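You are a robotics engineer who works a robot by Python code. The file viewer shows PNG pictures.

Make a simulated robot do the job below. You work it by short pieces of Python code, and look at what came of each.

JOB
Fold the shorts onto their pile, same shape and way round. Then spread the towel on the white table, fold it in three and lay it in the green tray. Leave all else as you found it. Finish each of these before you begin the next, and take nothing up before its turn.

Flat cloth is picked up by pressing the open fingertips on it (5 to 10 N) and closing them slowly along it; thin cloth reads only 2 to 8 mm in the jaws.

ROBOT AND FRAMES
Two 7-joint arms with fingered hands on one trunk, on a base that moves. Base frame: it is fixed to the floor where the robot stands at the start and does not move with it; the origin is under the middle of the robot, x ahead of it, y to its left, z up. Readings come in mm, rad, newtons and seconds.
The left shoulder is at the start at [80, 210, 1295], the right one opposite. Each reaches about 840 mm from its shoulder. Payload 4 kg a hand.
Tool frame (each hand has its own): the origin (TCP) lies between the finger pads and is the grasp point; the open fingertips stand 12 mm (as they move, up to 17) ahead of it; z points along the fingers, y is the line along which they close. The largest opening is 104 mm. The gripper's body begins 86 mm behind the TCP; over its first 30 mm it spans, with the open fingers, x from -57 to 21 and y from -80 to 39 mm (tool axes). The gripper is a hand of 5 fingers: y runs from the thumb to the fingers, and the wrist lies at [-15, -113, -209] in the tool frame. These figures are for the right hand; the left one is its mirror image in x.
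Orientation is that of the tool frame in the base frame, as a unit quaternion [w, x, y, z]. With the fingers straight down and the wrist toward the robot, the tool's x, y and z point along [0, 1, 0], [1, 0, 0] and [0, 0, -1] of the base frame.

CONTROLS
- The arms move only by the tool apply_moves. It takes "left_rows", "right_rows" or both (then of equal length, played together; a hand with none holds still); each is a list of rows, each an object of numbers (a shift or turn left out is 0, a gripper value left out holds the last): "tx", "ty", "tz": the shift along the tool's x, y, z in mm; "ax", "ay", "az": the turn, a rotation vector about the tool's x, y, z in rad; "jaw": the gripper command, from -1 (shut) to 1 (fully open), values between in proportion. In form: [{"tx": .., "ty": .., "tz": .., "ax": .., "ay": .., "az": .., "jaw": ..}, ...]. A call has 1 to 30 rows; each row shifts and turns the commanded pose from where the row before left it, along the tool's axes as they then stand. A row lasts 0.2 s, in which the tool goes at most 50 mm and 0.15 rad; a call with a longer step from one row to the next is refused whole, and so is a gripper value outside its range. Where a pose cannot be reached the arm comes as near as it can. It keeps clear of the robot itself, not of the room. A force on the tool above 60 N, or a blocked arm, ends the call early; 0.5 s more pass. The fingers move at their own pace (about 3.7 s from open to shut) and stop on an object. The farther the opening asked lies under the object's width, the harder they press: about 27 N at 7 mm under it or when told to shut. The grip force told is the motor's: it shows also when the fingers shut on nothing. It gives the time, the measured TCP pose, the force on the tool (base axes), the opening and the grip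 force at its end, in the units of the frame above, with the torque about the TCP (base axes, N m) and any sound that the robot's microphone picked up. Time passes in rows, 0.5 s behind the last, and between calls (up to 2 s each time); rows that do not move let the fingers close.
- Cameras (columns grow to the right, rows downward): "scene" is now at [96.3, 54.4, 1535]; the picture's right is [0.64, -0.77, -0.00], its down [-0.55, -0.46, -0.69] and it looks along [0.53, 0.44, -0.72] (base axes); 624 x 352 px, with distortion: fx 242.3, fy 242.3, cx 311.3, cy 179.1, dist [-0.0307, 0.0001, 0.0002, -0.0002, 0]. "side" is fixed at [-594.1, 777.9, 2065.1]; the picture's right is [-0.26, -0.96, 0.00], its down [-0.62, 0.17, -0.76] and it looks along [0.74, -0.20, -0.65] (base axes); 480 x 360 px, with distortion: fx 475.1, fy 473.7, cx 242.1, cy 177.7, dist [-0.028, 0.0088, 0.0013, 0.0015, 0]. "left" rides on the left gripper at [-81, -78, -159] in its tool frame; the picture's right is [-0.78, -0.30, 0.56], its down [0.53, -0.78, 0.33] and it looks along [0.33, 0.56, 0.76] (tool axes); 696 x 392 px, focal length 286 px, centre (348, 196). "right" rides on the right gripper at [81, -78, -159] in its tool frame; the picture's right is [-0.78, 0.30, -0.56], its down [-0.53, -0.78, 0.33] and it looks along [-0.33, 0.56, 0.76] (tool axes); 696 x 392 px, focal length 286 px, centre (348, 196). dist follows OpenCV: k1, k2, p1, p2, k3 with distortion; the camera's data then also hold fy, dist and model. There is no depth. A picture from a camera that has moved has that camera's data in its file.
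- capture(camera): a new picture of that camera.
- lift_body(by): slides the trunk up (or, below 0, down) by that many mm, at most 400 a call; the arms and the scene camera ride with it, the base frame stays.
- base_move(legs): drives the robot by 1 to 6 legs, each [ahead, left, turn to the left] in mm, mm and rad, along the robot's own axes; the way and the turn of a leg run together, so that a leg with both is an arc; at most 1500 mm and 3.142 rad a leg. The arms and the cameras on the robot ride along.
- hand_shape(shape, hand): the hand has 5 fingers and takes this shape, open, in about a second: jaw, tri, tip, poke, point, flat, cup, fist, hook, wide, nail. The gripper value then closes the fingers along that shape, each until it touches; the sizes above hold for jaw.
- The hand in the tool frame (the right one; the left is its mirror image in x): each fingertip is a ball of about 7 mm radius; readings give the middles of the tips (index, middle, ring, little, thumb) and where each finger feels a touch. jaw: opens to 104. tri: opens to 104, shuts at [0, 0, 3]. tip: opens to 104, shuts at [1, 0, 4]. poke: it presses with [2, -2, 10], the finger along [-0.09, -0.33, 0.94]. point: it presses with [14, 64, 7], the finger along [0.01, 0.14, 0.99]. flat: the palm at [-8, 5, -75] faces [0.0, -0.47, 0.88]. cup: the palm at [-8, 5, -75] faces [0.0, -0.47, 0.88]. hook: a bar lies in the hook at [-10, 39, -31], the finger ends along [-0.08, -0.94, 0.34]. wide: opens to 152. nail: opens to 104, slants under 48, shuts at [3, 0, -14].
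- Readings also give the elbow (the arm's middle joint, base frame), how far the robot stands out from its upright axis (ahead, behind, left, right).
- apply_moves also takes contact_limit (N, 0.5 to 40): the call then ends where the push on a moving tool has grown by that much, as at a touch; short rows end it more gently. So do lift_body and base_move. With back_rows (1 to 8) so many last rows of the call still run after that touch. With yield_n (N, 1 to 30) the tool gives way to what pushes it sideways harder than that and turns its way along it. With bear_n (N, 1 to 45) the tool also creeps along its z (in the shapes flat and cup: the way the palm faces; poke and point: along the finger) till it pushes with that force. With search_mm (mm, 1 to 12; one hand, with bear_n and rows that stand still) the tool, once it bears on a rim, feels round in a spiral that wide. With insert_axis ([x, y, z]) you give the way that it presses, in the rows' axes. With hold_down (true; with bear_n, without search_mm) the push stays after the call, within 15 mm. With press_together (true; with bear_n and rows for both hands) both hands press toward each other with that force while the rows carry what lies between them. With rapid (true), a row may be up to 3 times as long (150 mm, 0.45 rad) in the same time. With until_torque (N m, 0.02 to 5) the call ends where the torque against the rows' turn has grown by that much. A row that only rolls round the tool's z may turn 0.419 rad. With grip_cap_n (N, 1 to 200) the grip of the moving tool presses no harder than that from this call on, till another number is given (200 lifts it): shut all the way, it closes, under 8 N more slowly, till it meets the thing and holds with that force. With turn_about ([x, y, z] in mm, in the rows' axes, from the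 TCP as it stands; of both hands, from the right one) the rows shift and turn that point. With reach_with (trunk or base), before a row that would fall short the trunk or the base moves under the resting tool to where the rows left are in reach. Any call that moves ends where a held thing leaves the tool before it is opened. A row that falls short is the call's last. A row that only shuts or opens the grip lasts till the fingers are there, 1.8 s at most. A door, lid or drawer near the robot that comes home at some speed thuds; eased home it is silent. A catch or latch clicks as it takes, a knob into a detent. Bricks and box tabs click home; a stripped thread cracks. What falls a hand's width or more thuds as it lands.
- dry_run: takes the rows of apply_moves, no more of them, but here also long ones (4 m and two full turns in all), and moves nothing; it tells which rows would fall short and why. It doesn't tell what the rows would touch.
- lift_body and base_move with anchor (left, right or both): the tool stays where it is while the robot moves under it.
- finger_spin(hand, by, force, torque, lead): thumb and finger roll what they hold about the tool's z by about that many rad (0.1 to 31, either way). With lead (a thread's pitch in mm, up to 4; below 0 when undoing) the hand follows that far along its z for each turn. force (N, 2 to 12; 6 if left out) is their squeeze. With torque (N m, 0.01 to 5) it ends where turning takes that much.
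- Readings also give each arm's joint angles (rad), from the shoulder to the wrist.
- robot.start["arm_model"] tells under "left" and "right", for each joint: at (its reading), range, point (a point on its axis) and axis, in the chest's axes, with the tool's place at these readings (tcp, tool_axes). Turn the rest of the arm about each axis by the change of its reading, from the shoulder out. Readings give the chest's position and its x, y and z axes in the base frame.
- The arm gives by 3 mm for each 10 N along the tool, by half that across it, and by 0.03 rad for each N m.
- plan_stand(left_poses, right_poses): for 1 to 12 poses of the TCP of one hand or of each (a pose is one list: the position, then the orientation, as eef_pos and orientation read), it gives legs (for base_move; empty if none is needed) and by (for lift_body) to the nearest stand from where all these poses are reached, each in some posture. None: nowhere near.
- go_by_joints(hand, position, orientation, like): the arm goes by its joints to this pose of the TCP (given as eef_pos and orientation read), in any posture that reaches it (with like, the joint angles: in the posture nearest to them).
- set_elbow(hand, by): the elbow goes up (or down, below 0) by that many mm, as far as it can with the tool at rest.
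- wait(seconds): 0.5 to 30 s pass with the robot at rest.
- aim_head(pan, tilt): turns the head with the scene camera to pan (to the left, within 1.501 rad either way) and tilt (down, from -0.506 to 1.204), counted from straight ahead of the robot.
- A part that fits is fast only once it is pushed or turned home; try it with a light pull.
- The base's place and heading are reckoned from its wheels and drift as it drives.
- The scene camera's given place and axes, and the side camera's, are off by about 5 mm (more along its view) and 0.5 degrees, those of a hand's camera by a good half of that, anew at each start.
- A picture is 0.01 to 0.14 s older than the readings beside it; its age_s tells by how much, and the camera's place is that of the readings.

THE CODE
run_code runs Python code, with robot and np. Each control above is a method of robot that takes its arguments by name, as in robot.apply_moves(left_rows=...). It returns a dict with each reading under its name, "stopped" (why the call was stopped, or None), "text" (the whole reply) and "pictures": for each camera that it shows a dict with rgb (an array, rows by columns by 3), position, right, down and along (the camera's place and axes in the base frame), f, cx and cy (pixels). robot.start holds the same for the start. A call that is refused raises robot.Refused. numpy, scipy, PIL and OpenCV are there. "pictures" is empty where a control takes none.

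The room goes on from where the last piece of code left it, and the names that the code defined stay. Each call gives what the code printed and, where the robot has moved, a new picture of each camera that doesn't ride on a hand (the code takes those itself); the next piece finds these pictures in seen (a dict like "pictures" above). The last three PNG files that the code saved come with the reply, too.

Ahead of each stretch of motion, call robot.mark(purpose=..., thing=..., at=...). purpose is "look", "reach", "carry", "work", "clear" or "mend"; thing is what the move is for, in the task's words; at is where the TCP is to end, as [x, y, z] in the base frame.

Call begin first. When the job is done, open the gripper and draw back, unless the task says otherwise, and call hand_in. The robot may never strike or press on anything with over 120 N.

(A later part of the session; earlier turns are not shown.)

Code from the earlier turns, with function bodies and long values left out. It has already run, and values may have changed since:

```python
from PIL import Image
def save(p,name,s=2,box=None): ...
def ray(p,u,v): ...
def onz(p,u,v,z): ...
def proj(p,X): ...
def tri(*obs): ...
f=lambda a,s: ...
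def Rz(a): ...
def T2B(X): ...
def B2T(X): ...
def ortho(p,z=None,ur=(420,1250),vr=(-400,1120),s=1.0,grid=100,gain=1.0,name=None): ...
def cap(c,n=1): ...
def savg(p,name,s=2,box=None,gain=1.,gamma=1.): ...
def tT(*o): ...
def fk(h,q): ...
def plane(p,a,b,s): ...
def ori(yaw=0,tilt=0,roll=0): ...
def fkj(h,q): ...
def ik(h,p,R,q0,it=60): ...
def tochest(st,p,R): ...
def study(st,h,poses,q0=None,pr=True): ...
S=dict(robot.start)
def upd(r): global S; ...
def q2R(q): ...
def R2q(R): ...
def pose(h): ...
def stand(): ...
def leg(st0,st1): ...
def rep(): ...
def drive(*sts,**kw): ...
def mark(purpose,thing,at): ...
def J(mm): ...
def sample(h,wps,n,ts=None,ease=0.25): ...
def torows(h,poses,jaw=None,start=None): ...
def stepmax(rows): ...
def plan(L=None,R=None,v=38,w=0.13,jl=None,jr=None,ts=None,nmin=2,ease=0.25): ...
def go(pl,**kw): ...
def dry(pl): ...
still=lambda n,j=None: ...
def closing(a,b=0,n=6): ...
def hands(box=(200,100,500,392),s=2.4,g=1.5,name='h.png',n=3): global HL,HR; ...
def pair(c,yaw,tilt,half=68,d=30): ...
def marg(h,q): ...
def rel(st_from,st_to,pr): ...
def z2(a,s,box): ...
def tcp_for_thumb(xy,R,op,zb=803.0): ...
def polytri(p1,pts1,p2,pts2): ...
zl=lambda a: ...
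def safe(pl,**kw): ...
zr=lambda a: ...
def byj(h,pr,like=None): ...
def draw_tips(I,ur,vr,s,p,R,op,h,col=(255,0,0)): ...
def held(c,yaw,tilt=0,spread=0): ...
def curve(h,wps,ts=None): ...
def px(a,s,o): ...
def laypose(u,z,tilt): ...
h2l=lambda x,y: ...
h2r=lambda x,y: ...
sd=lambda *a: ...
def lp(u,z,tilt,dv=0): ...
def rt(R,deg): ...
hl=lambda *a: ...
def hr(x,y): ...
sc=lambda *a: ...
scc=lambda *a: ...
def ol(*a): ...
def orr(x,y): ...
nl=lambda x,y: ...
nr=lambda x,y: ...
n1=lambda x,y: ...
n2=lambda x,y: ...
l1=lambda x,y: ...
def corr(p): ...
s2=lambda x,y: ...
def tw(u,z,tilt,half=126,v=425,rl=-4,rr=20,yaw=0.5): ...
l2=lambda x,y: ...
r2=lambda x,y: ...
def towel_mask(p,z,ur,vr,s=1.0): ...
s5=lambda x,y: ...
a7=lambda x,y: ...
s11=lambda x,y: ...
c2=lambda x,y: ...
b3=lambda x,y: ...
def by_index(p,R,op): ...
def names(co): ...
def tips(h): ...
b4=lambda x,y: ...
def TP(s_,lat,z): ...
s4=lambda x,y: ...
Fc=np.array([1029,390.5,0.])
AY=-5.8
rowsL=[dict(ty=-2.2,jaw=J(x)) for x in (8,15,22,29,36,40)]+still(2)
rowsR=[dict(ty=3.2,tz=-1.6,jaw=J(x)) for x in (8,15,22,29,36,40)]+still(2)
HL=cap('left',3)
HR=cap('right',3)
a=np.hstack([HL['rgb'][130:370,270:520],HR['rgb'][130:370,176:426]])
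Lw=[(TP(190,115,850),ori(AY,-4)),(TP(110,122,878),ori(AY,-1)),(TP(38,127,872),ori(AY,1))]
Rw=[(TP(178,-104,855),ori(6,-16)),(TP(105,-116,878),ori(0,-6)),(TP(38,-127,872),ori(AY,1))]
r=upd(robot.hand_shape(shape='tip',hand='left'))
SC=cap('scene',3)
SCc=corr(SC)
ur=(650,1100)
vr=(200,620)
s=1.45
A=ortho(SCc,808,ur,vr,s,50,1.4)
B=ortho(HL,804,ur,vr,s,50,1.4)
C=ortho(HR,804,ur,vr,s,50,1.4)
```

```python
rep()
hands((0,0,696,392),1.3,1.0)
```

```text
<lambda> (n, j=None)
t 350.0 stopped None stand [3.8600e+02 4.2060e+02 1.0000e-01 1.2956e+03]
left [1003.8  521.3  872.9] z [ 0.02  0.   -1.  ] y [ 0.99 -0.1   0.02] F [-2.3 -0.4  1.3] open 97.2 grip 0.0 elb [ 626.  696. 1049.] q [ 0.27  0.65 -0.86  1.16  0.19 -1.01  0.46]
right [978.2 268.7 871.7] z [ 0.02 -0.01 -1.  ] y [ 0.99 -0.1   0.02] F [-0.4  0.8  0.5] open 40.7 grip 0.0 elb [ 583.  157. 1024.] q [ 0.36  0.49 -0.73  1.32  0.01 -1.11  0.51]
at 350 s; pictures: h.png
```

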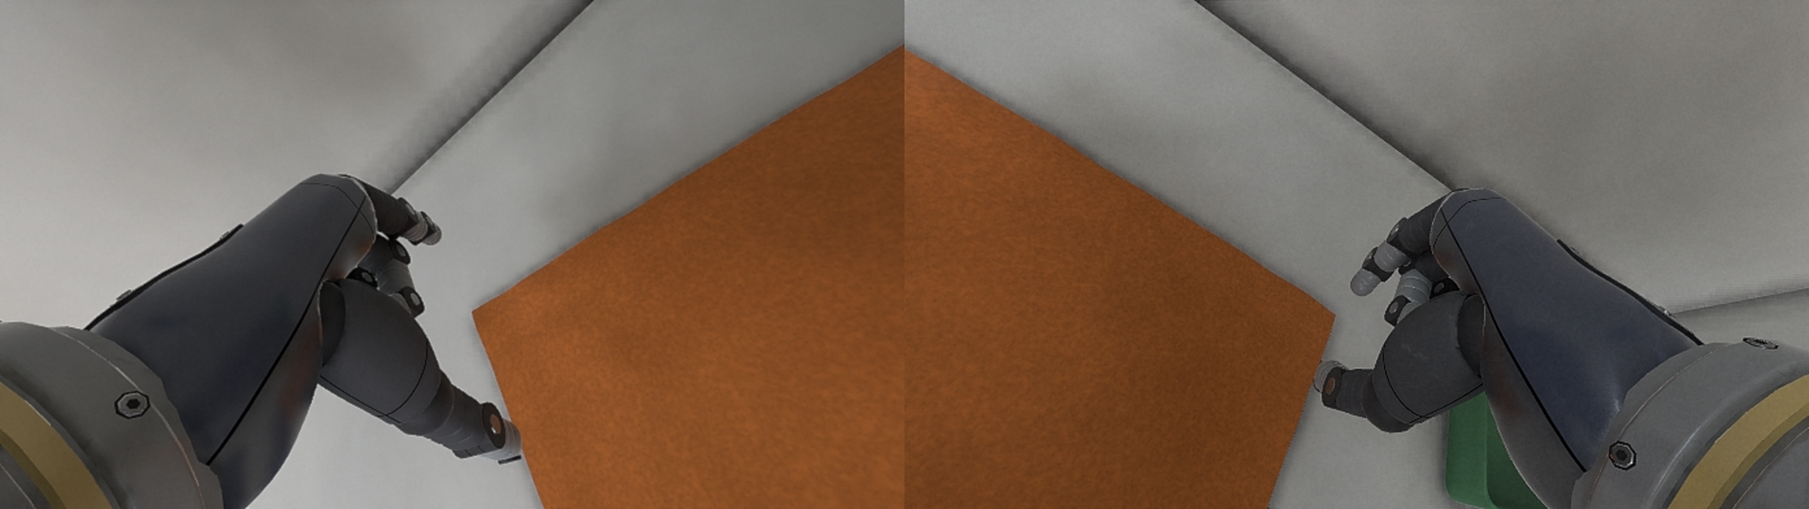

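```python
print(still(2), still(1,J(40)), closing(40,0,6), J(40))
print(h2l(473,312), h2r(1335,315))
print(h2l(903,46), h2r(905,50))
print(tips('left')); print(tips('right'))
print(TP(34,127,820),TP(34,-127,820))
pl=plan(L=[(TP(34,127,822),ori(AY,1))],R=[(TP(34,-127,822),ori(AY,1))],jl=lambda n:[40]*n,jr=lambda n:[40]*n,nmin=10)
print(type(pl)); print(pl)
SC=cap('scene',3); savg(SC,'sc.png',2)
```

```text
3.        , 151.        ],
        [156.66666667, 155.        , 153.        ],
        ...,
        [111.33333333, 110.66666667, 108.66666667],
        [111.66666667, 112.        , 109.        ],
        [113.33333333, 112.66666667, 110.33333333]],

       ...,

       [[ 60.66666667,  59.        ,  56.        ],
        [ 60.33333333,  59.33333333,  56.66666667],
        [ 61.66666667,  60.33333333,  58.66666667],
        ...,
        [134.        ,  76.33333333,  36.        ],
        [131.66666667,  74.66666667,  35.        ],
        [131.66666667,  74.66666667,  36.        ]],

       [[ 60.66666667,  58.        ,  56.66666667],
        [ 60.66666667,  58.66666667,  57.        ],
        [ 61.66666667,  61.        ,  59.        ],
        ...,
        [136.33333333,  77.66666667,  36.66666667],
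        [133.33333333,  75.33333333,  35.33333333],
        [132.33333333,  73.66666667,  34.66666667]],

       [[ 60.66666667,  58.33333333,  56.66666667],
        [ 61.66666667,  60.66666667,  58.        ],
        [ 61.33333333,  59.66666667,  58.        ],
        ...,
        [139.33333333,  80.33333333,  39.        ],
        [137.        ,  77.        ,  37.33333333],
        [133.        ,  73.33333333,  34.66666667]]], shape=(392, 696, 3))}, 694.5, 35.26923076923077) ({'position': array([ 808.6,  542.9, 1029.1]), 'right': array([ 0.3757, -0.7324,  0.5678]), 'down': array([-0.7022, -0.6248, -0.3413]), 'along': array([ 0.6047, -0.2705, -0.7491]), 'f': 285.7, 'cx': 348.0, 'cy': 196.0, 'age_s': 0.026, 'rgb': array([[[165.        , 167.66666667, 166.        ],
        [166.        , 166.66666667, 166.33333333],
        [160.33333333, 161.        , 160.        ],
        ...,
        [132.33333333, 129.66666667, 124.33333333],
        [133.        , 131.        , 126.        ],
        [134.33333333, 130.33333333, 127.        ]],

       [[156.33333333, 158.66666667, 156.        ],
        [158.33333333, 159.33333333, 156.        ],
        [158.        , 159.33333333, 156.33333333],
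        ...,
        [132.33333333, 128.33333333, 123.66666667],
        [131.33333333, 128.66666667, 124.        ],
        [132.66666667, 130.        , 124.33333333]],

       [[157.66666667, 160.        , 157.        ],
        [158.66666667, 161.        , 158.        ],
        [155.33333333, 156.        , 154.66666667],
        ...,
        [131.33333333, 126.66666667, 122.33333333],
        [132.        , 127.66666667, 123.66666667],
        [133.        , 129.33333333, 124.66666667]],

       ...,

       [[112.33333333,  61.33333333,  28.33333333],
        [111.33333333,  62.66666667,  28.        ],
        [108.33333333,  60.        ,  27.33333333],
        ...,
        [ 81.        ,  82.33333333,  82.        ],
        [ 81.        ,  81.        ,  81.66666667],
        [ 83.33333333,  84.        ,  84.66666667]],

       [[108.66666667,  59.33333333,  26.        ],
        [110.        ,  61.        ,  27.        ],
        [109.        ,  59.        ,  27.        ],
        ...,
        [ 80.33333333,  80.33333333,  82.        ],
        [ 78.66666667,  78.33333333,  80.        ],
        [ 82.33333333,  82.33333333,  84.33333333]],

       [[109.        ,  59.        ,  25.        ],
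        [111.66666667,  62.        ,  27.66666667],
        [109.        ,  59.66666667,  27.        ],
        ...,
        [ 76.66666667,  76.33333333,  79.        ],
        [ 77.66666667,  78.        ,  81.66666667],
        [ 83.66666667,  83.66666667,  87.        ]]], shape=(392, 696, 3))}, -0.11538461538461542, 38.34615384615385)
[array([1060.,  516.,  871.]), array([1000.,  531.,  918.]), array([997., 548., 923.]), array([997., 558., 930.]), array([945., 528., 871.])]
None
[array([1005.,  266.,  868.]), array([972., 260., 919.]), array([968., 245., 927.]), array([966., 234., 933.]), array([951., 272., 869.])]
None
[1008.00820564  520.28576413  820.        ] [982.33990616 267.58606408 820.        ]
<class 'dict'>
{'left_rows': [{'tx': -0.03685446657204804, 'ty': 0.17899681901471476, 'tz': 2.666759143733819, 'ax': -1.8350840501032894e-05, 'ay': -9.729186369118267e-05, 'az': -1.4085809215450555e-05, 'jaw': -0.23076923076923073}, {'tx': -0.06912867389380548, 'ty': 0.3380116882442927, 'tz': 5.037224668863768, 'ax': -3.466269872417321e-05, 'ay': -0.0001837735203055705, 'az': -2.6606528518490043e-05, 'jaw': -0.23076923076923073}, {'tx': -0.08024935778308169, 'ty': 0.39745324346159705, 'tz': 5.926175296457284, 'ax': -4.0779645557848074e-05, 'ay': -0.00021620414153596096, 'az': -3.130179825683989e-05, 'jaw': -0.23076923076923073}, {'tx': -0.07898052770299031, 'ty': 0.3972090833601631, 'tz': 5.926208712561783, 'ax': -4.077964555785271e-05, 'ay': -0.00021620414153596034, 'az': -3.1301798256828745e-05, 'jaw': -0.23076923076923073}, {'tx': -0.07771168278664264, 'ty': 0.3969649616188161, 'tz': 5.9262418443822655, 'ax': -4.077964555785317e-05, 'ay': -0.00021620414153596552, 'az': -3.1301798256818994e-05, 'jaw': -0.23076923076923073}, {'tx': -0.07644282309716743, 'ty': 0.39672087824953983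, 'tz': 5.926274691917434, 'ax': -4.077964555785514e-05, 'ay': -0.0002162041415359646, 'az': -3.130179825678509e-05, 'jaw': -0.23076923076923073}, {'tx': -0.0751739486968902, 'ty': 0.3964768332643601, 'tz': 5.926307255165328, 'ax': -4.077964555785175e-05, 'ay': -0.00021620414153595869, 'az': -3.130179825683147e-05, 'jaw': -0.23076923076923073}, {'tx': -0.07390505964846554, 'ty': 0.39623282667544096, 'tz': 5.926339534124455, 'ax': -4.077964555784955e-05, 'ay': -0.00021620414153596156, 'az': -3.130179825694925e-05, 'jaw': -0.23076923076923073}, {'tx': -0.06174073261269948, 'ty': 0.3365905297203492, 'tz': 5.03741579947425, 'ax': -3.4662698724176325e-05, 'ay': -0.00018377352030556982, 'az': -2.6606528518278454e-05, 'jaw': -0.23076923076923073}, {'tx': -0.032200909427412244, 'ty': 0.17810168208673105, 'tz': 2.66687932533168, 'ax': -1.8350840501029248e-05, 'ay': -9.729186369118551e-05, 'az': -1.4085809215423714e-05, 'jaw': -0.23076923076923073}], 'right_rows': [{'tx': -0.014592818556197228, 'ty': 0.17497493571895947, 'tz': 2.604344074092564, 'ax': 2.6082517511420807e-05, 'ay': 0.0004226820428407053, 'az': 0.00013819580620102396, 'jaw': -0.23076923076923073}, {'tx': -0.029597831282357163, 'ty': 0.33064046958411386, 'tz': 4.91929588150084, 'ax': 4.9266977521571005e-05, 'ay': 0.0007983994142546551, 'az': 0.00026103652282444284, 'jaw': -0.23076923076923073}, {'tx': -0.03934004231066925, 'ty': 0.38928359397584256, 'tz': 5.787358142788414, 'ax': 5.7961150025380326e-05, 'ay': 0.0009392934285348975, 'az': 0.00030710179155778996, 'jaw': -0.23076923076923073}, {'tx': -0.044656437911644246, 'ty': 0.3896319318753072, 'tz': 5.787296120692464, 'ax': 5.7961150025370195e-05, 'ay': 0.0009392934285348885, 'az': 0.0003071017915576347, 'jaw': -0.23076923076923073}, {'tx': -0.0499726656757015, 'ty':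 0.38998189868334704, 'tz': 5.78722908478243, 'ax': 5.7961150025378835e-05, 'ay': 0.0009392934285348968, 'az': 0.0003071017915580026, 'jaw': -0.23076923076923073}, {'tx': -0.05528872039319722, 'ty': 0.3903334940574734, 'tz': 5.78715703512367, 'ax': 5.796115002537671e-05, 'ay': 0.000939293428534892, 'az': 0.00030710179155773944, 'jaw': -0.23076923076923073}, {'tx': -0.06060459685456444, 'ty': 0.3906867176527862, 'tz': 5.7870799717867785, 'ax': 5.7961150025375426e-05, 'ay': 0.0009392934285348976, 'az': 0.0003071017915576861, 'jaw': -0.23076923076923073}, {'tx': -0.0659202898507722, 'ty': 0.3910415691231633, 'tz': 5.7869978948476195, 'ax': 5.796115002537761e-05, 'ay': 0.00093929342853489, 'az': 0.00030710179155799265, 'jaw': -0.23076923076923073}, {'tx': -0.06055042504661236, 'ty': 0.3326883409029811, 'tz': 4.91887418372827, 'ax': 4.9266977521569975e-05, 'ay': 0.0007983994142546592, 'az': 0.00026103652282435984, 'jaw': -0.23076923076923073}, {'tx': -0.03408921927453669, 'ty': 0.17626605059338551, 'tz': 2.60407477605421, 'ax': 2.608251751141719e-05, 'ay': 0.0004226820428407051, 'az': 0.0001381958062008422, 'jaw': -0.23076923076923073}]}
at 350 s; pictures: sc.png
```

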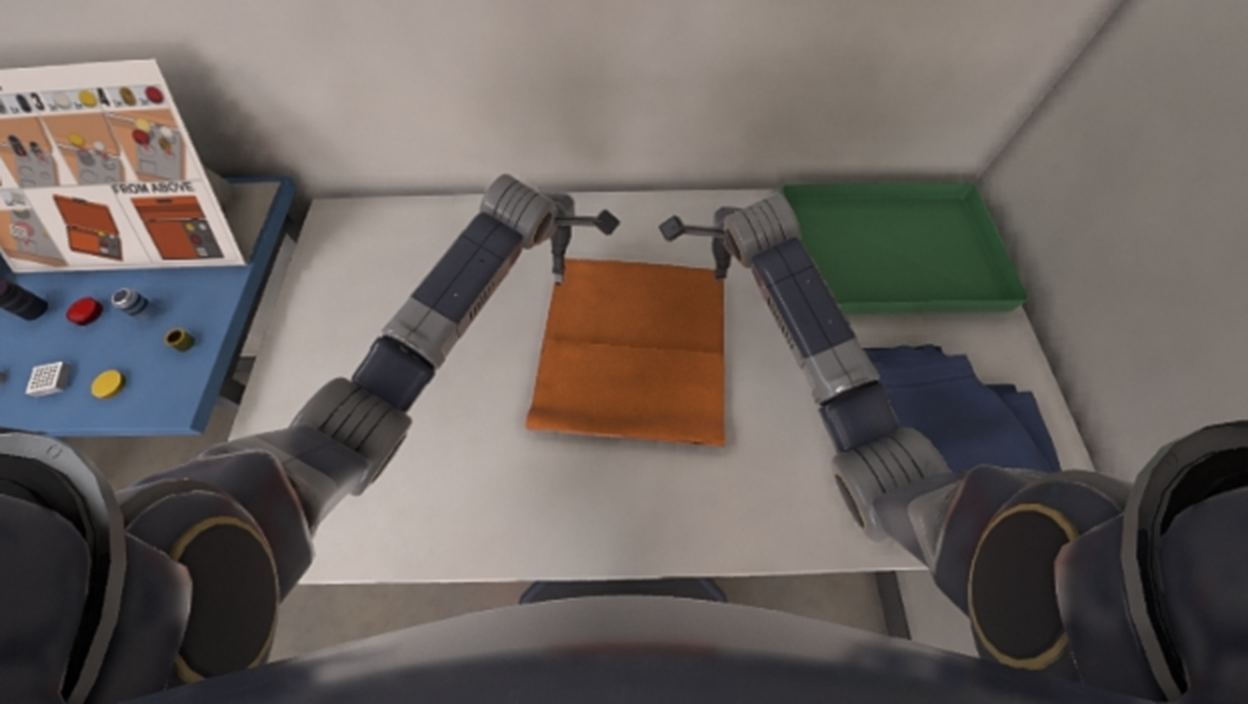

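```python
print(still(2), still(1,J(40)), closing(40,0,6)[:2], J(40))
print(onz(*h2l(473,312),803), onz(*h2r(1335,315),803))
print(onz(*h2l(903,46),803), onz(*h2r(905,50),803))
print(onz(*h2l(543,508),803), onz(*h2r(1268,508),803))
```

```text
[{'tx': 0.0}, {'tx': 0.0}] [{'tx': 0.0, 'jaw': -1.0}] [{'jaw': -0.3589743589743589}, {'jaw': -0.4871794871794872}] -0.23076923076923073
[904.55913029 747.36499171 803.        ] [934.85314648 454.73814866 803.        ]
[936.76764908 481.8947955  803.        ] [905.06234926 717.38850581 803.        ]
[781.8711408  734.65518542 803.        ] [815.81454038 437.86797872 803.        ]
at 350 s; pictures: none, as the robot has not moved
```

```python
def hz(o,z): return np.round(B2T(onz(*o,z)),1)
print(hz(h2l(473,312),803), hz(h2r(1335,315),803))
print(hz(h2l(903,46),803), hz(h2r(905,50),803))
print(hz(h2l(543,508),803), hz(h2r(1268,508),803))
print(TP(0,149,803),TP(0,-149,803))
```

```text
[1043.   537.5  803. ] [1010.3  245.1  803. ]
[1017.9  271.3  803. ] [1037.1  508.1  803. ]
[920.4 551.2 803. ] [890.4 254.  803. ]
[1044.05738828  538.73722562  803.        ] [1013.94261172  242.26277438  803.        ]
at 350 s; pictures: none, as the robot has not moved
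```

```python
mark('reach','towel',TP(35,126,816))
pl=plan(L=[(TP(35,126,820),ori(AY,1))],R=[(TP(37,-125,820),ori(AY,1))],jl=lambda n:[40]*n,jr=lambda n:[40]*n,nmin=11)
safe(pl); rep()
rows=still(4)+[{'ty':-2.6,'jaw':J(max(0,40-5.75*(i+1)))} for i in range(7)]+still(3,0)
r=robot.apply_moves(left_rows=rows,right_rows=rows,bear_n=7); upd(r); rep()
print(r['text'][:1200])
hands((0,0,696,392),1.3,1.2)
```

```text
t 353.8 stopped None stand [3.8600e+02 4.2060e+02 1.0000e-01 1.2956e+03]
left [1007.5  519.3  820.7] z [ 0.02  0.   -1.  ] y [ 0.99 -0.1   0.02] F [-1.3  1.4 -0.2] open 40.0 grip 0.1 elb [ 625.  687. 1046.] q [ 0.22  0.63 -0.85  0.99  0.17 -0.84  0.48]
right [979.8 270.1 819.9] z [ 0.01 -0.   -1.  ] y [ 0.99 -0.11  0.01] F [ 0.6  0.2 -0.2] open 40.7 grip 0.0 elb [ 577.  164. 1021.] q [ 0.33  0.46 -0.73  1.18 -0.03 -0.95  0.55]
t 357.0 stopped None stand [3.8600e+02 4.2060e+02 1.0000e-01 1.2957e+03]
left [992.  520.2 813.3] z [ 0.03 -0.01 -1.  ] y [ 0.99 -0.1   0.03] F [-0.8 -1.3  8.1] open 8.5 grip 27.2 elb [ 606.  688. 1036.] q [ 0.26  0.57 -0.85  1.05  0.13 -0.83  0.49]
right [963.2 272.7 813.5] z [ 0.03  0.   -1.  ] y [ 0.99 -0.1   0.03] F [2.1 1.2 7.6] open 10.5 grip 27.0 elb [ 558.  167. 1013.] q [ 0.35  0.4  -0.73  1.23 -0.07 -0.93  0.55]
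time_s: 357.0
left_eef_pos: [858.4, 719.6, 813.3]
left_orientation: [0.013, 0.665, 0.747, 0.009]
left_force: [-0.5, -1.4, 8.1]
left_mean force: [-0.4, -1.45, 7.92]
left_torque: [-0.03, -0.39, 0.09]
left_opening: 8.5
left_gripper_force: 27.2
left_shape: tip
left_fingertips: [[-2.4, 7.3, 2.5], [7.4, -1.8, -57.3], [26.3, -5.2, -65.2], [36.8, -5.3, -70.4], [1.0, -7.7, 1.2]]
left_joint angles: [0.255, 0.567, -0.85, 1.047, 0.126, -0.829, 0.487]
left_elbow: [446.0, 801.0, 1036.0]
right_eef_pos: [883.0, 471.6, 813.5]
right_orientation: [0.007, 0.667, 0.745, 0.012]
right_force: [1.8, 1.6, 7.6]
right_mean force: [2.0, 1.59, 8.04]
right_torque: [-0.06, -0.14, 0.04]
right_opening: 10.5
right_gripper_force: 27.0
right_shape: tip
right_fingertips: [[2.2, 9.5, 1.6], [-7.8, -2.4, -57.6], [-25.4, -5.5, -66.5], [-36.5, -4.8, -69.8], [0.0, -6.9, 0.1]]
right_joint angles: [0.354, 0.396, -0.728, 1.227, -0.068, -0.927, 0.55]
right_elbow: [510.0, 282.0, 1013.0]
left joints allow a turn about the tool's z of: [1.396, -1.396]
right joints allow a turn about the tool's z of: [1.745, -1.92]
trunk travel left (down, up): [-670.0, 170.0]
robot x, y, heading: [287.5, 493.2, 0.216]
stands out: [650.0, 270.0, 340
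at 357 s; pictures: scene, side, h.png
```

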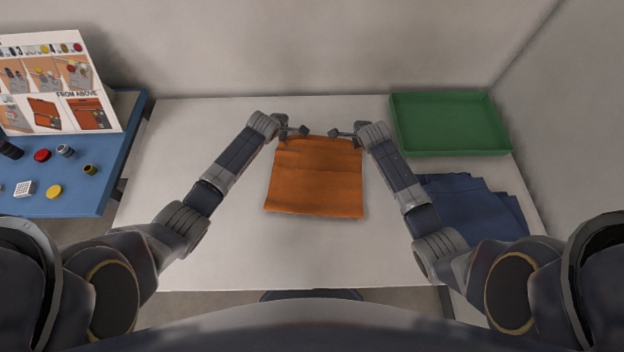

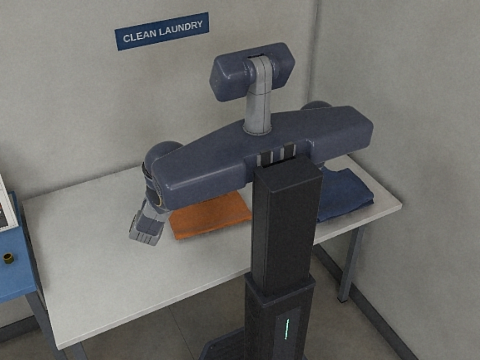

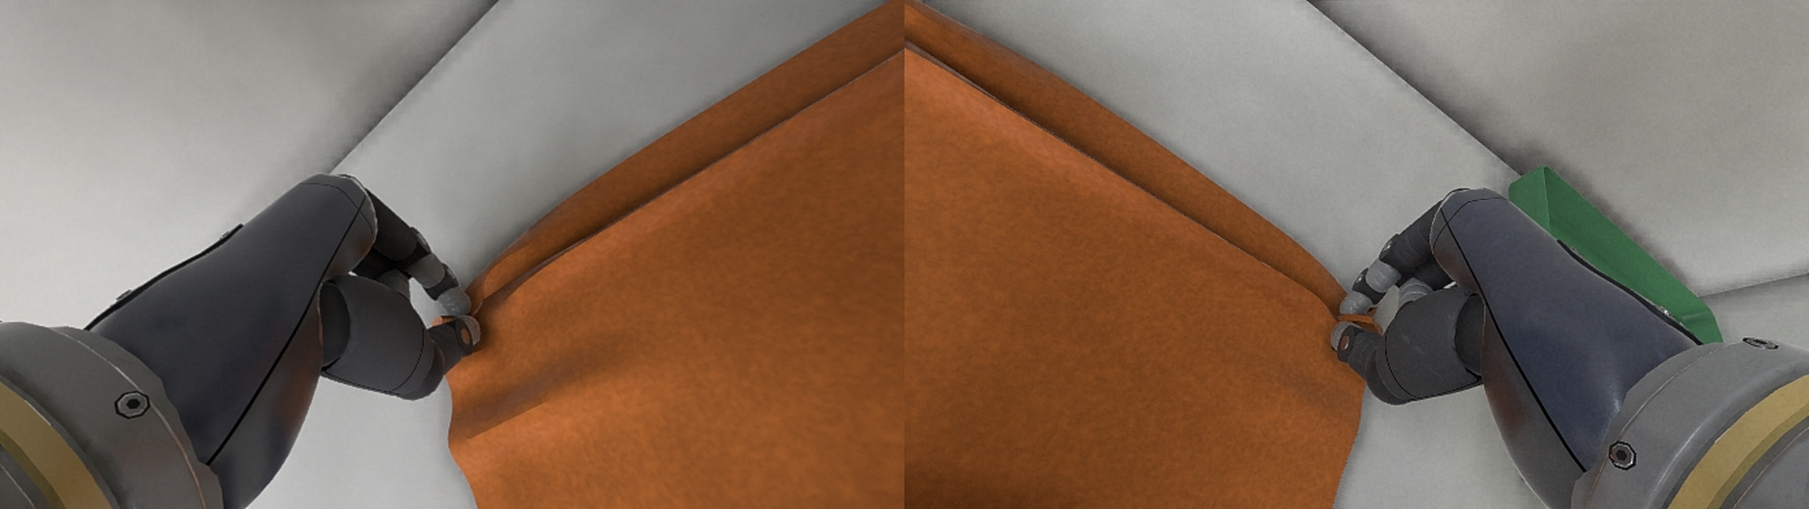

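```python
hands((280,120,480,340),4,1.5)
SC=cap('scene',3); savg(SC,'sc.png',5,(240,100,400,240),1.3)
```

```text
at 357 s; pictures: h.png, sc.png
```

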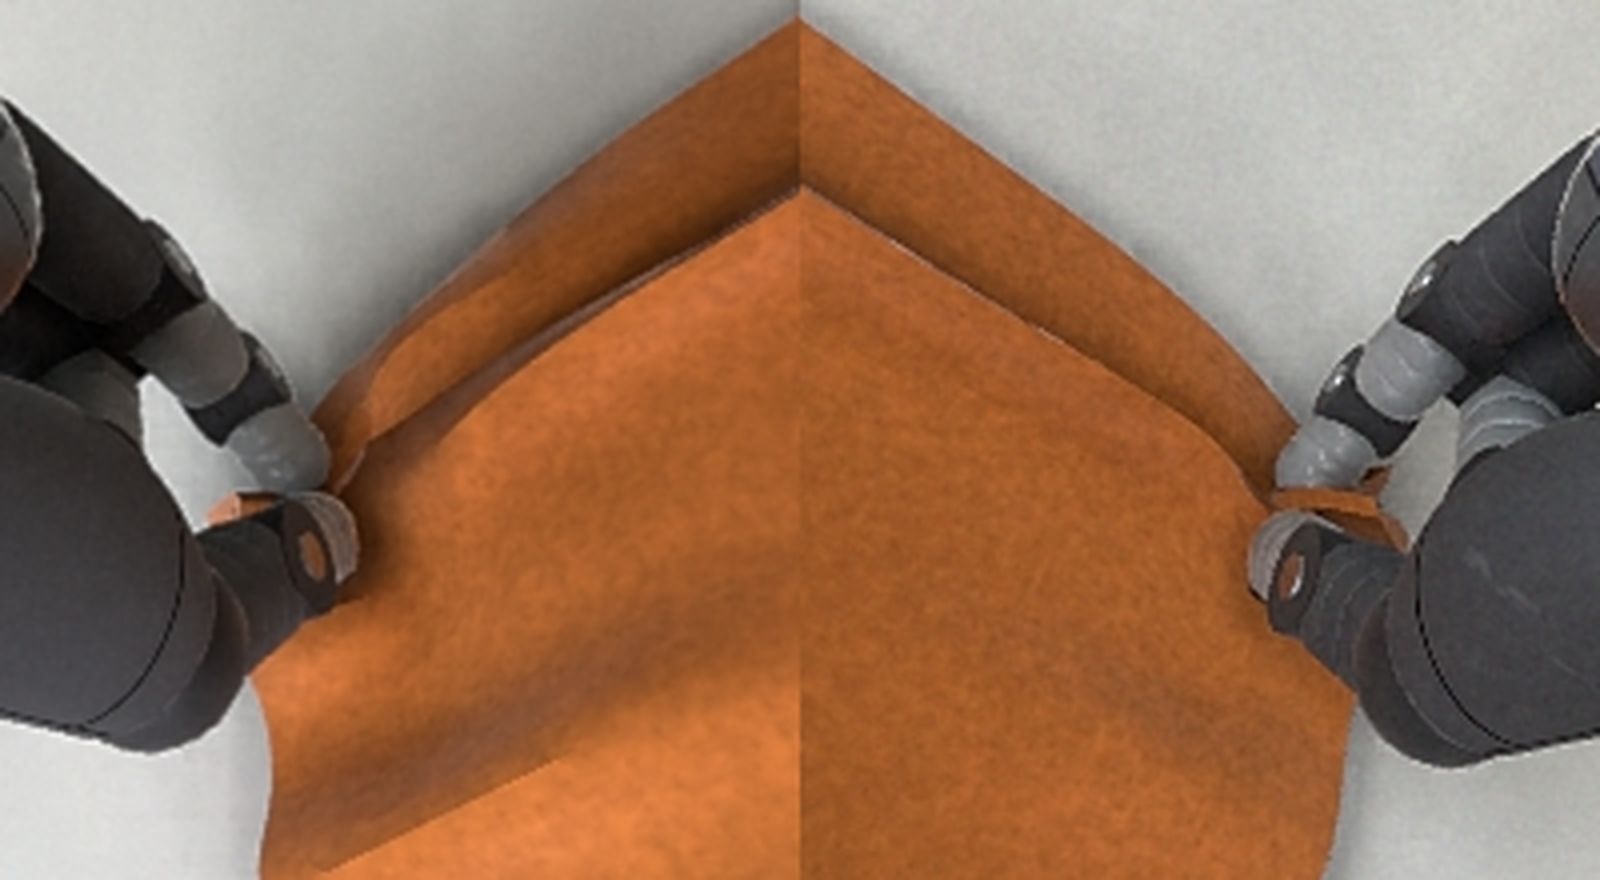

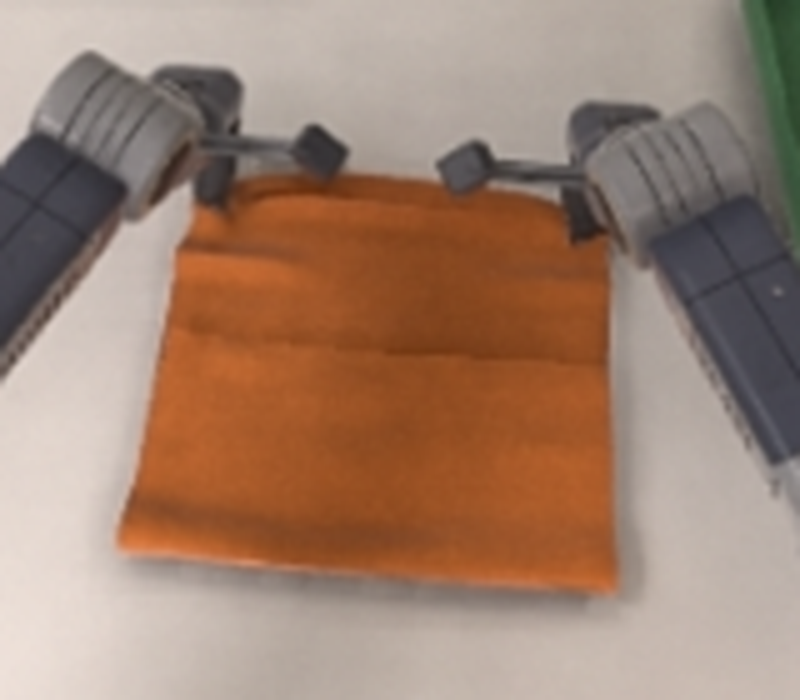

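```python
def arcposes(pts):
    L=[];R=[]
    for (sl,sr,z,dl,t) in pts:
        L.append((TP(sl,125.3+dl,z),ori(AY,t))); R.append((TP(sr,-124+dl,z),ori(AY,t)))
    return L,R
up=[(62,65,840,0,2),(88,89,872,-0.3,4),(130,129,902,-0.8,7),(178,174,912,-1.3,11)]
down=[(220,214,900,-1.8,15),(250,243,874,-2.2,18),(265,257,848,-2.5,20),(269,261,828,-2.5,20)]
L,R=arcposes(up+down)
print(dry(plan(L=L,R=R,v=20)))
mark('work','towel',TP(269,0,828))
L,R=arcposes(up)
safe(plan(L=L,R=R,v=20)); rep()
hands((0,0,696,392),1.3,1.2)
SC=cap('scene',3); savg(SC,'sc.png',5,(230,100,400,240),1.3)
```

```text
19 rows every row is in reach
left fingertips at the last pose, as now bent (base frame): [[646.0, 691.0, 826.0], [617.0, 698.0, 879.0], [610.0, 714.0, 885.0], [607.0, 726.0, 890.0], [631.0, 691.0, 822.0]]
right fingertips at the last pose, as now bent (base frame): [[685.0, 448.0, 826.0], [655.0, 434.0, 879.0], [652.0, 417.0, 886.0], [652.0, 405.0, 889.0], [669.0, 444.0, 822.0]]
None
t 359.8 stopped None stand [3.8600e+02 4.2060e+02 1.0000e-01 1.2956e+03]
left [863.2 532.1 908.8] z [ 0.18 -0.01 -0.98] y [ 0.98 -0.1   0.18] F [-0.1 -3.9 -0.2] open 4.5 grip 27.1 elb [442. 637. 996.] q [ 0.57 -0.02 -0.85  1.85 -0.17 -1.03  0.2 ]
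right [843.  282.6 908.3] z [ 0.18 -0.02 -0.98] y [ 0.98 -0.1   0.18] F [0.3 1.4 0.5] open 5.5 grip 26.8 elb [ 410.  229. 1001.] q [ 0.47 -0.14 -0.69  1.93 -0.35 -1.03  0.34]
at 361 s; pictures: scene, side, h.png, sc.png
```

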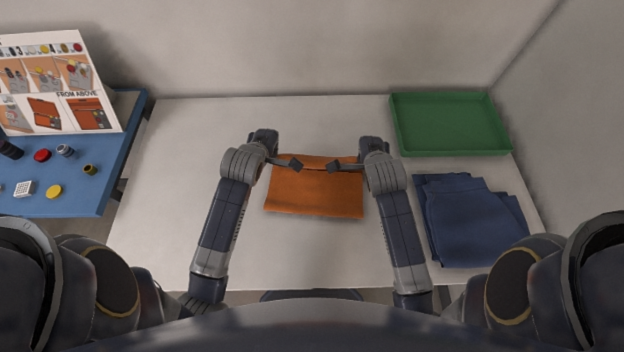

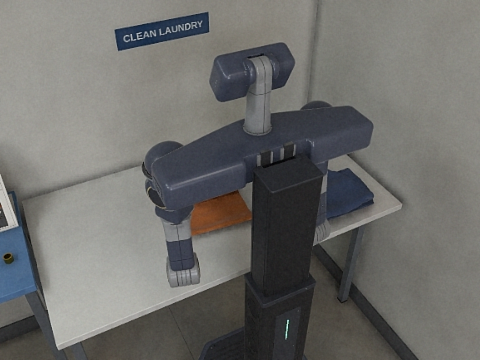

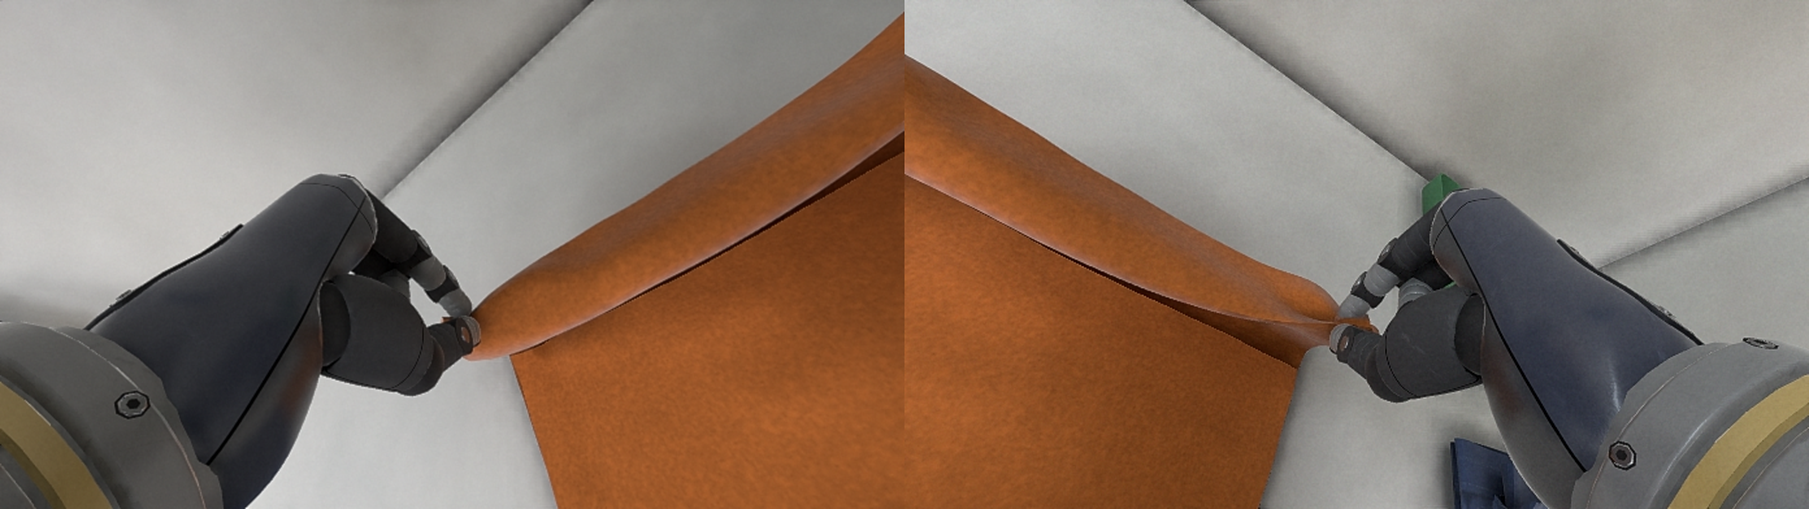

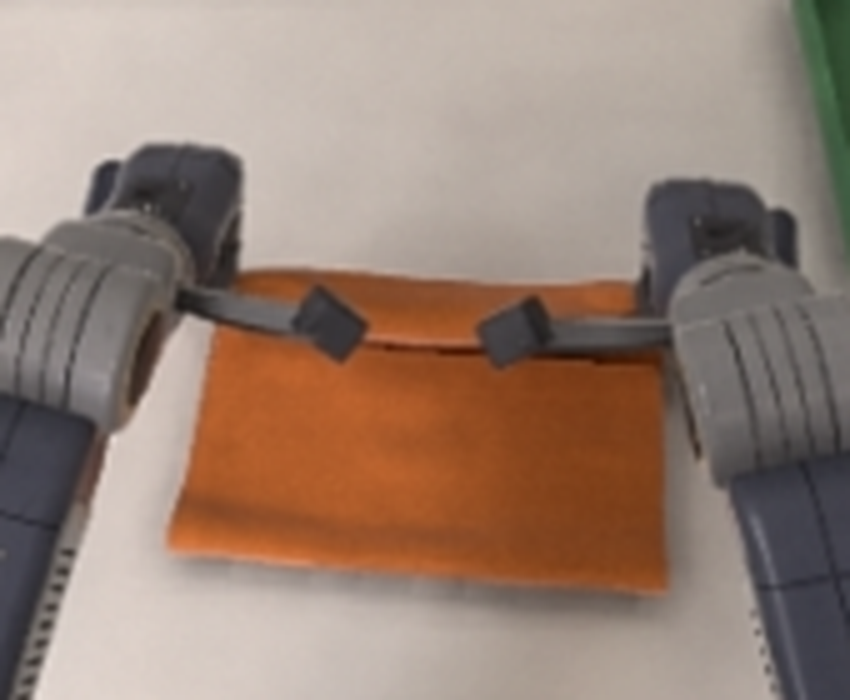

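```python
hands((290,60,696,340),2.3,1.5)
print(pose('left')[0],pose('right')[0])
print(B2T(HL['position']),B2T(HR['position']))
```

```text
[863.1740552  532.13249331 908.8       ] [842.95453855 282.61227139 908.3       ]
[ 750.48267235  460.29008081 1049.8       ] [ 745.81571237  374.10597854 1050.9       ]
at 361 s; pictures: h.png
```

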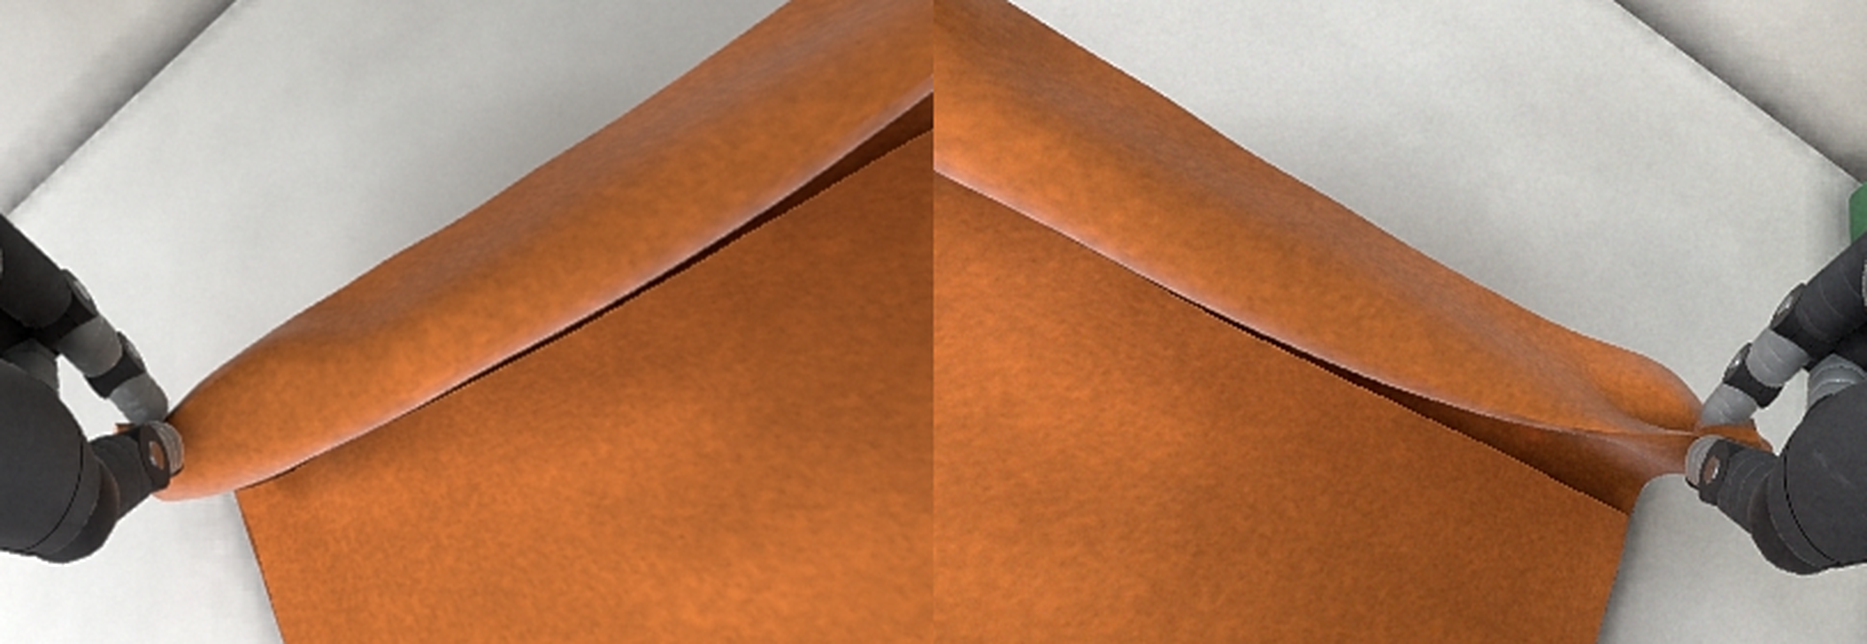

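```python
down=[(220,214,901,-1.8,23),(249,241,877,-2.2,36),(263,254,848,-2.5,47)]
L,R=arcposes(down)
pl=plan(L=L,R=R,v=18,w=0.09)
safe(pl); rep()
hands((0,0,696,392),1.3,1.2)
SC=cap('scene',3); savg(SC,'sc.png',5,(230,120,400,260),1.3)
```

```text
t 363.9 stopped None stand [3.8600e+02 4.2060e+02 1.0000e-01 1.2952e+03]
left [779.1 539.2 847.4] z [ 0.73 -0.08 -0.68] y [ 0.68 -0.07  0.73] F [-1.1 -0.4 -0.1] open 4.0 grip 26.4 elb [ 292.  632. 1050.] q [ 0.03 -0.55 -0.21  1.54  0.12  0.47 -0.21]
right [762.6 289.7 848.5] z [ 0.73 -0.07 -0.68] y [ 0.68 -0.06  0.73] F [-1.7  1.2  0.2] open 4.5 grip 26.7 elb [ 311.  146. 1048.] q [-0.39 -0.54 -0.18  1.55 -2.13 -0.79  2.26]
at 364 s; pictures: scene, side, h.png, sc.png
```

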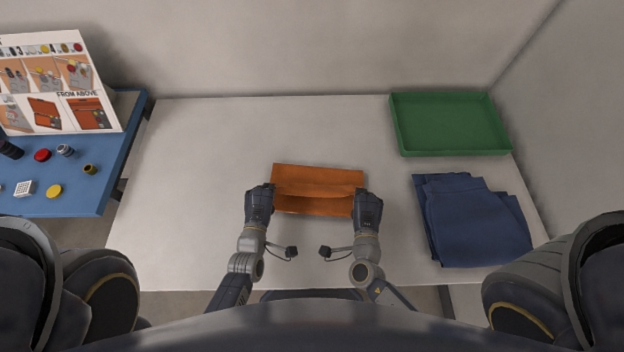

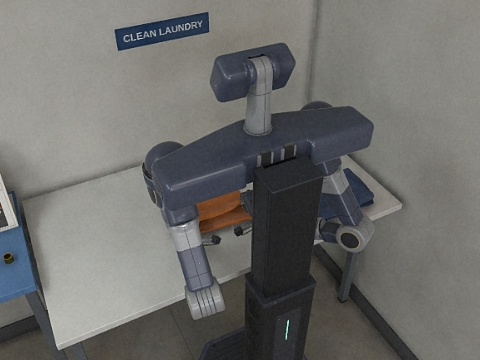

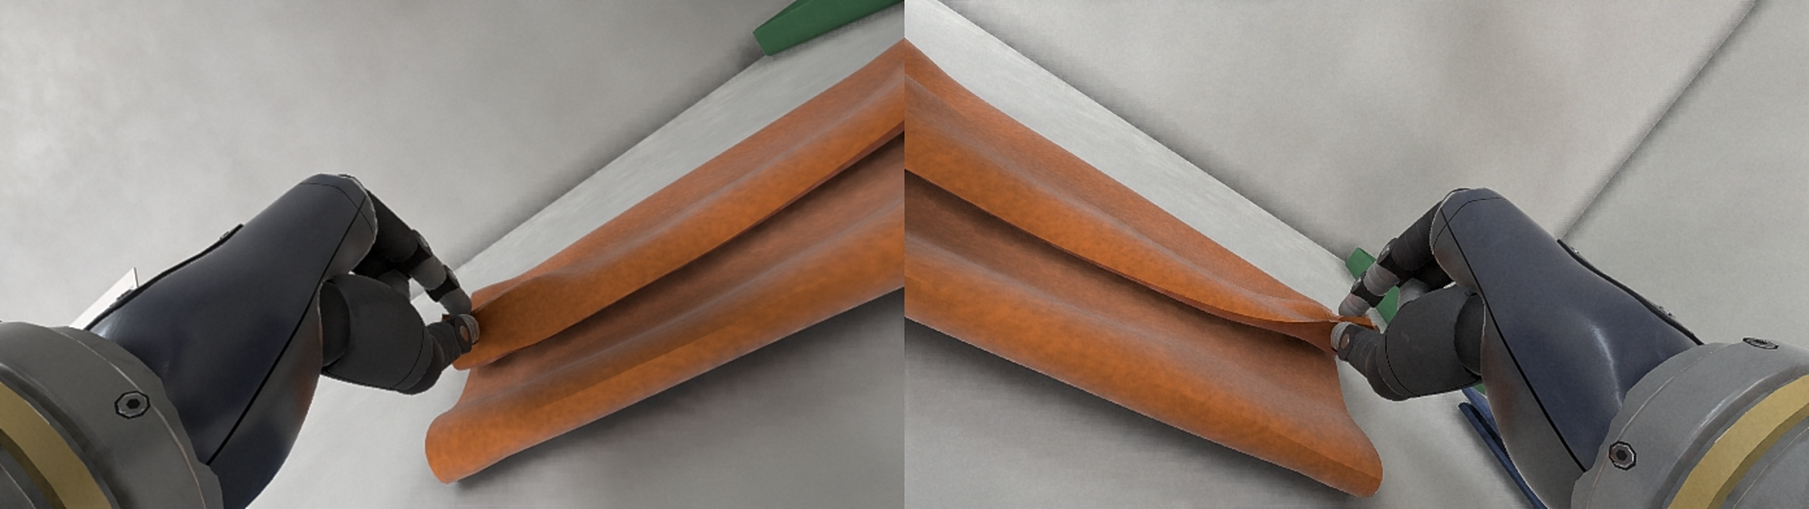

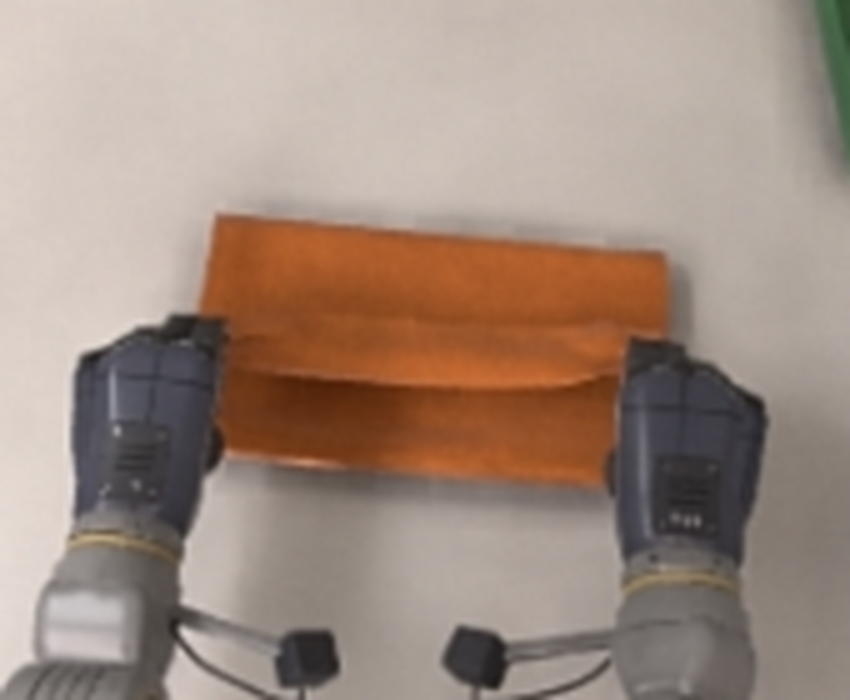

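```python
hands((290,20,696,392),2.2,1.6)
print(B2T(HL['position']),B2T(HR['position']))
def SL(p):
    d=np.array(p[:2])-np.array(Fc[:2]); a=np.radians(AY)
    return np.round([-(d@[np.cos(a),np.sin(a)]), d@[-np.sin(a),np.cos(a)], p[2]],1)
SCc=corr(SC)
def sc(x,y,z,s=5,o=(230,120)): return SL(B2T(onz(SCc,o[0]+(x+.5)/s-.5,o[1]+(y+.5)/s-.5,z)))
print('fold2',sc(218,214,815),sc(667,255,815))
print('fold1',sc(225,457,812),sc(605,487,812))
for z in (820,835,850): print(z,'crest',sc(440,388,z),'edge',sc(440,323,z))
```

```text
[601.44297887 475.69364424 897.7       ] [601.16246623 385.68735939 900.5       ]
fold2 [153.1 144.8 815. ] [ 152.8 -154.9  815. ]
fold1 [320.6 110.9 812. ] [ 315.2 -119.9  812. ]
820 crest [264.9 -15.1 820. ] edge [220.5 -10.9 820. ]
835 crest [271.1 -15.4 835. ] edge [227.7 -11.2 835. ]
850 crest [277.4 -15.6 850. ] edge [234.9 -11.6 850. ]
at 364 s; pictures: h.png
```

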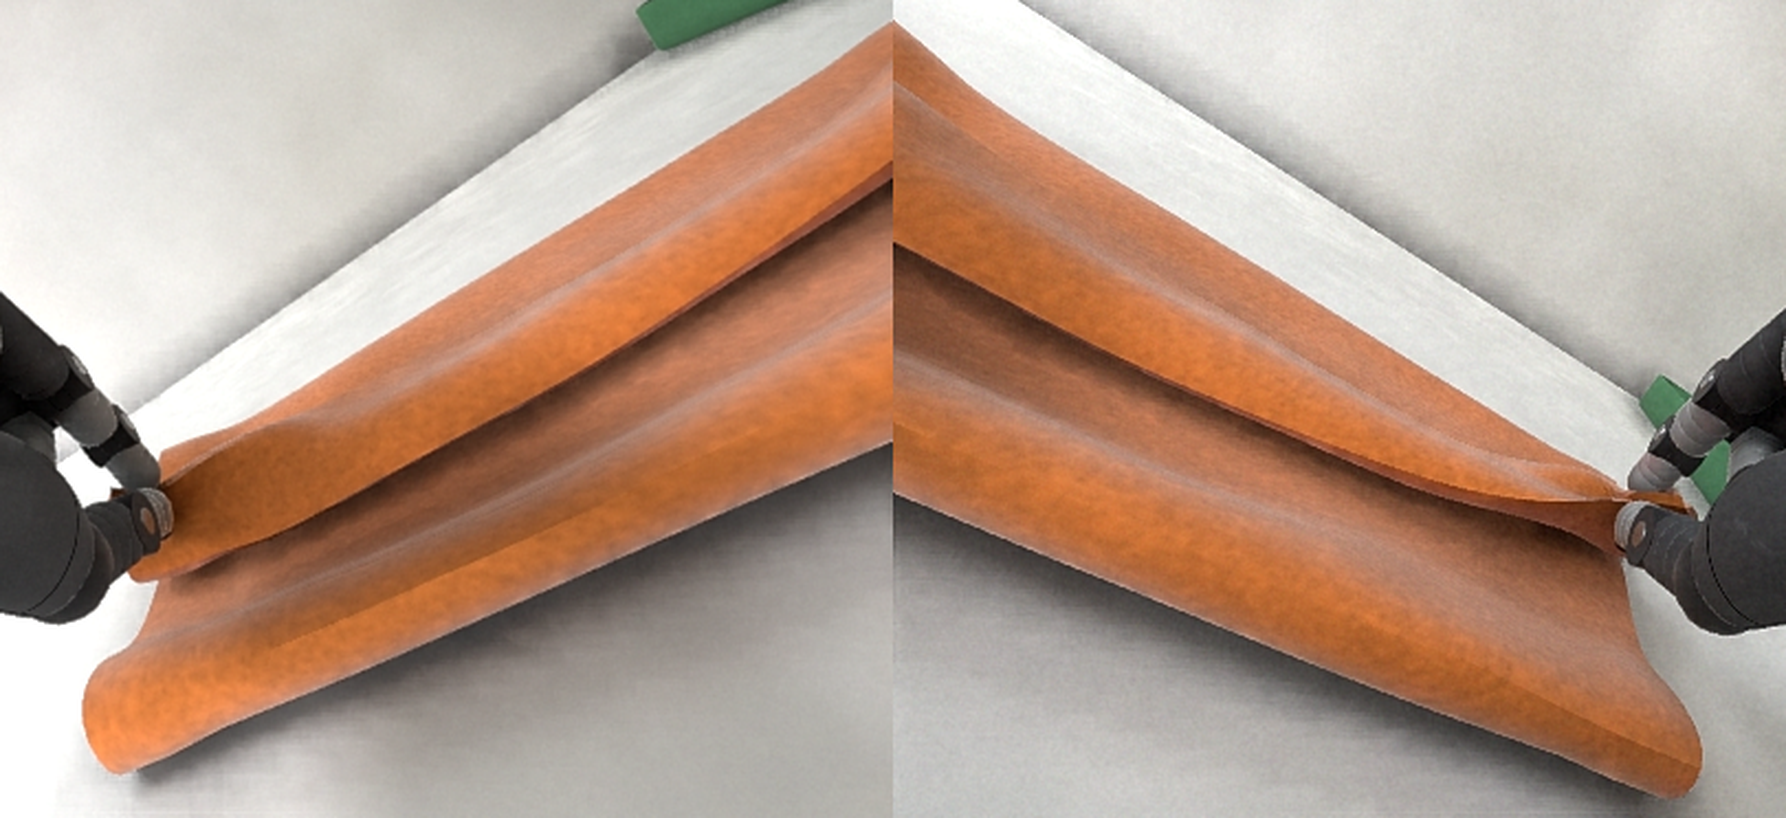

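```python
def line_sz(p,x,y):
    o=SL(B2T(np.array(p['position']))); d=ray(p,x,y); d=d[1] if isinstance(d,tuple) else d
    e=SL(B2T(np.array(p['position'])+np.array(d)/np.linalg.norm(d)*1000))
    return o,(e-o)/1000
def at_s(ln,s): o,d=ln; t=(s-o[0])/d[0]; return np.round(o+t*d,1)
def hl2(x,y): return line_sz(HL,290+(x+.5)/2.2-.5,20+(y+.5)/2.2-.5)
for nm,y,ss in (('fold2top',140,(160,170,180)),('cufftop',192,(225,235,250)),('crestlow',290,(255,265,275)),('fold1top',395,(300,310,320)),('fold1low',520,(315,325,330))):
    print(nm,[at_s(hl2(700,y),s) for s in ss])
```

```text
fold2top [array([160. , -88.3, 822.6]), array([170. , -83.6, 825.4]), array([180. , -78.8, 828.1])]
cufftop [array([225. , -51.8, 828. ]), array([235. , -47.4, 831.3]), array([250. , -40.6, 836.3])]
crestlow [array([255. , -28.7, 816.7]), array([265. , -24.8, 821.2]), array([275. , -20.8, 825.7])]
fold1top [array([300. ,  -2.6, 818.6]), array([3.100e+02, 7.000e-01, 8.245e+02]), array([320. ,   4. , 830.4])]
fold1low [array([315. ,  12.2, 806. ]), array([325. ,  14.6, 813.7]), array([330. ,  15.9, 817.5])]
at 364 s; pictures: none, as the robot has not moved
```

```python
L,R=arcposes([(280,272,853,-2.5,50)])
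safe(plan(L=L,R=R,v=6,nmin=4)); rep()
hands((290,20,696,392),2.2,1.6)
SC=cap('scene',3); savg(SC,'sc.png',5,(230,120,400,260),1.3)
```

```text
t 365.8 stopped None stand [3.8600e+02 4.2060e+02 1.0000e-01 1.2952e+03]
left [763.  540.6 852.1] z [ 0.76 -0.08 -0.64] y [ 0.64 -0.06  0.77] F [-2.6 -0.8 -2. ] open 4.0 grip 27.4 elb [ 282.  637. 1057.] q [ 0.01 -0.59 -0.2   1.53  0.11  0.58 -0.2 ]
right [746.6 292.8 852.2] z [ 0.76 -0.08 -0.65] y [ 0.64 -0.07  0.76] F [-0.3  1.9 -0.1] open 4.5 grip 27.0 elb [ 309.  139. 1051.] q [-0.41 -0.56 -0.22  1.52 -2.17 -0.9   2.3 ]
at 366 s; pictures: scene, side, h.png, sc.png
```

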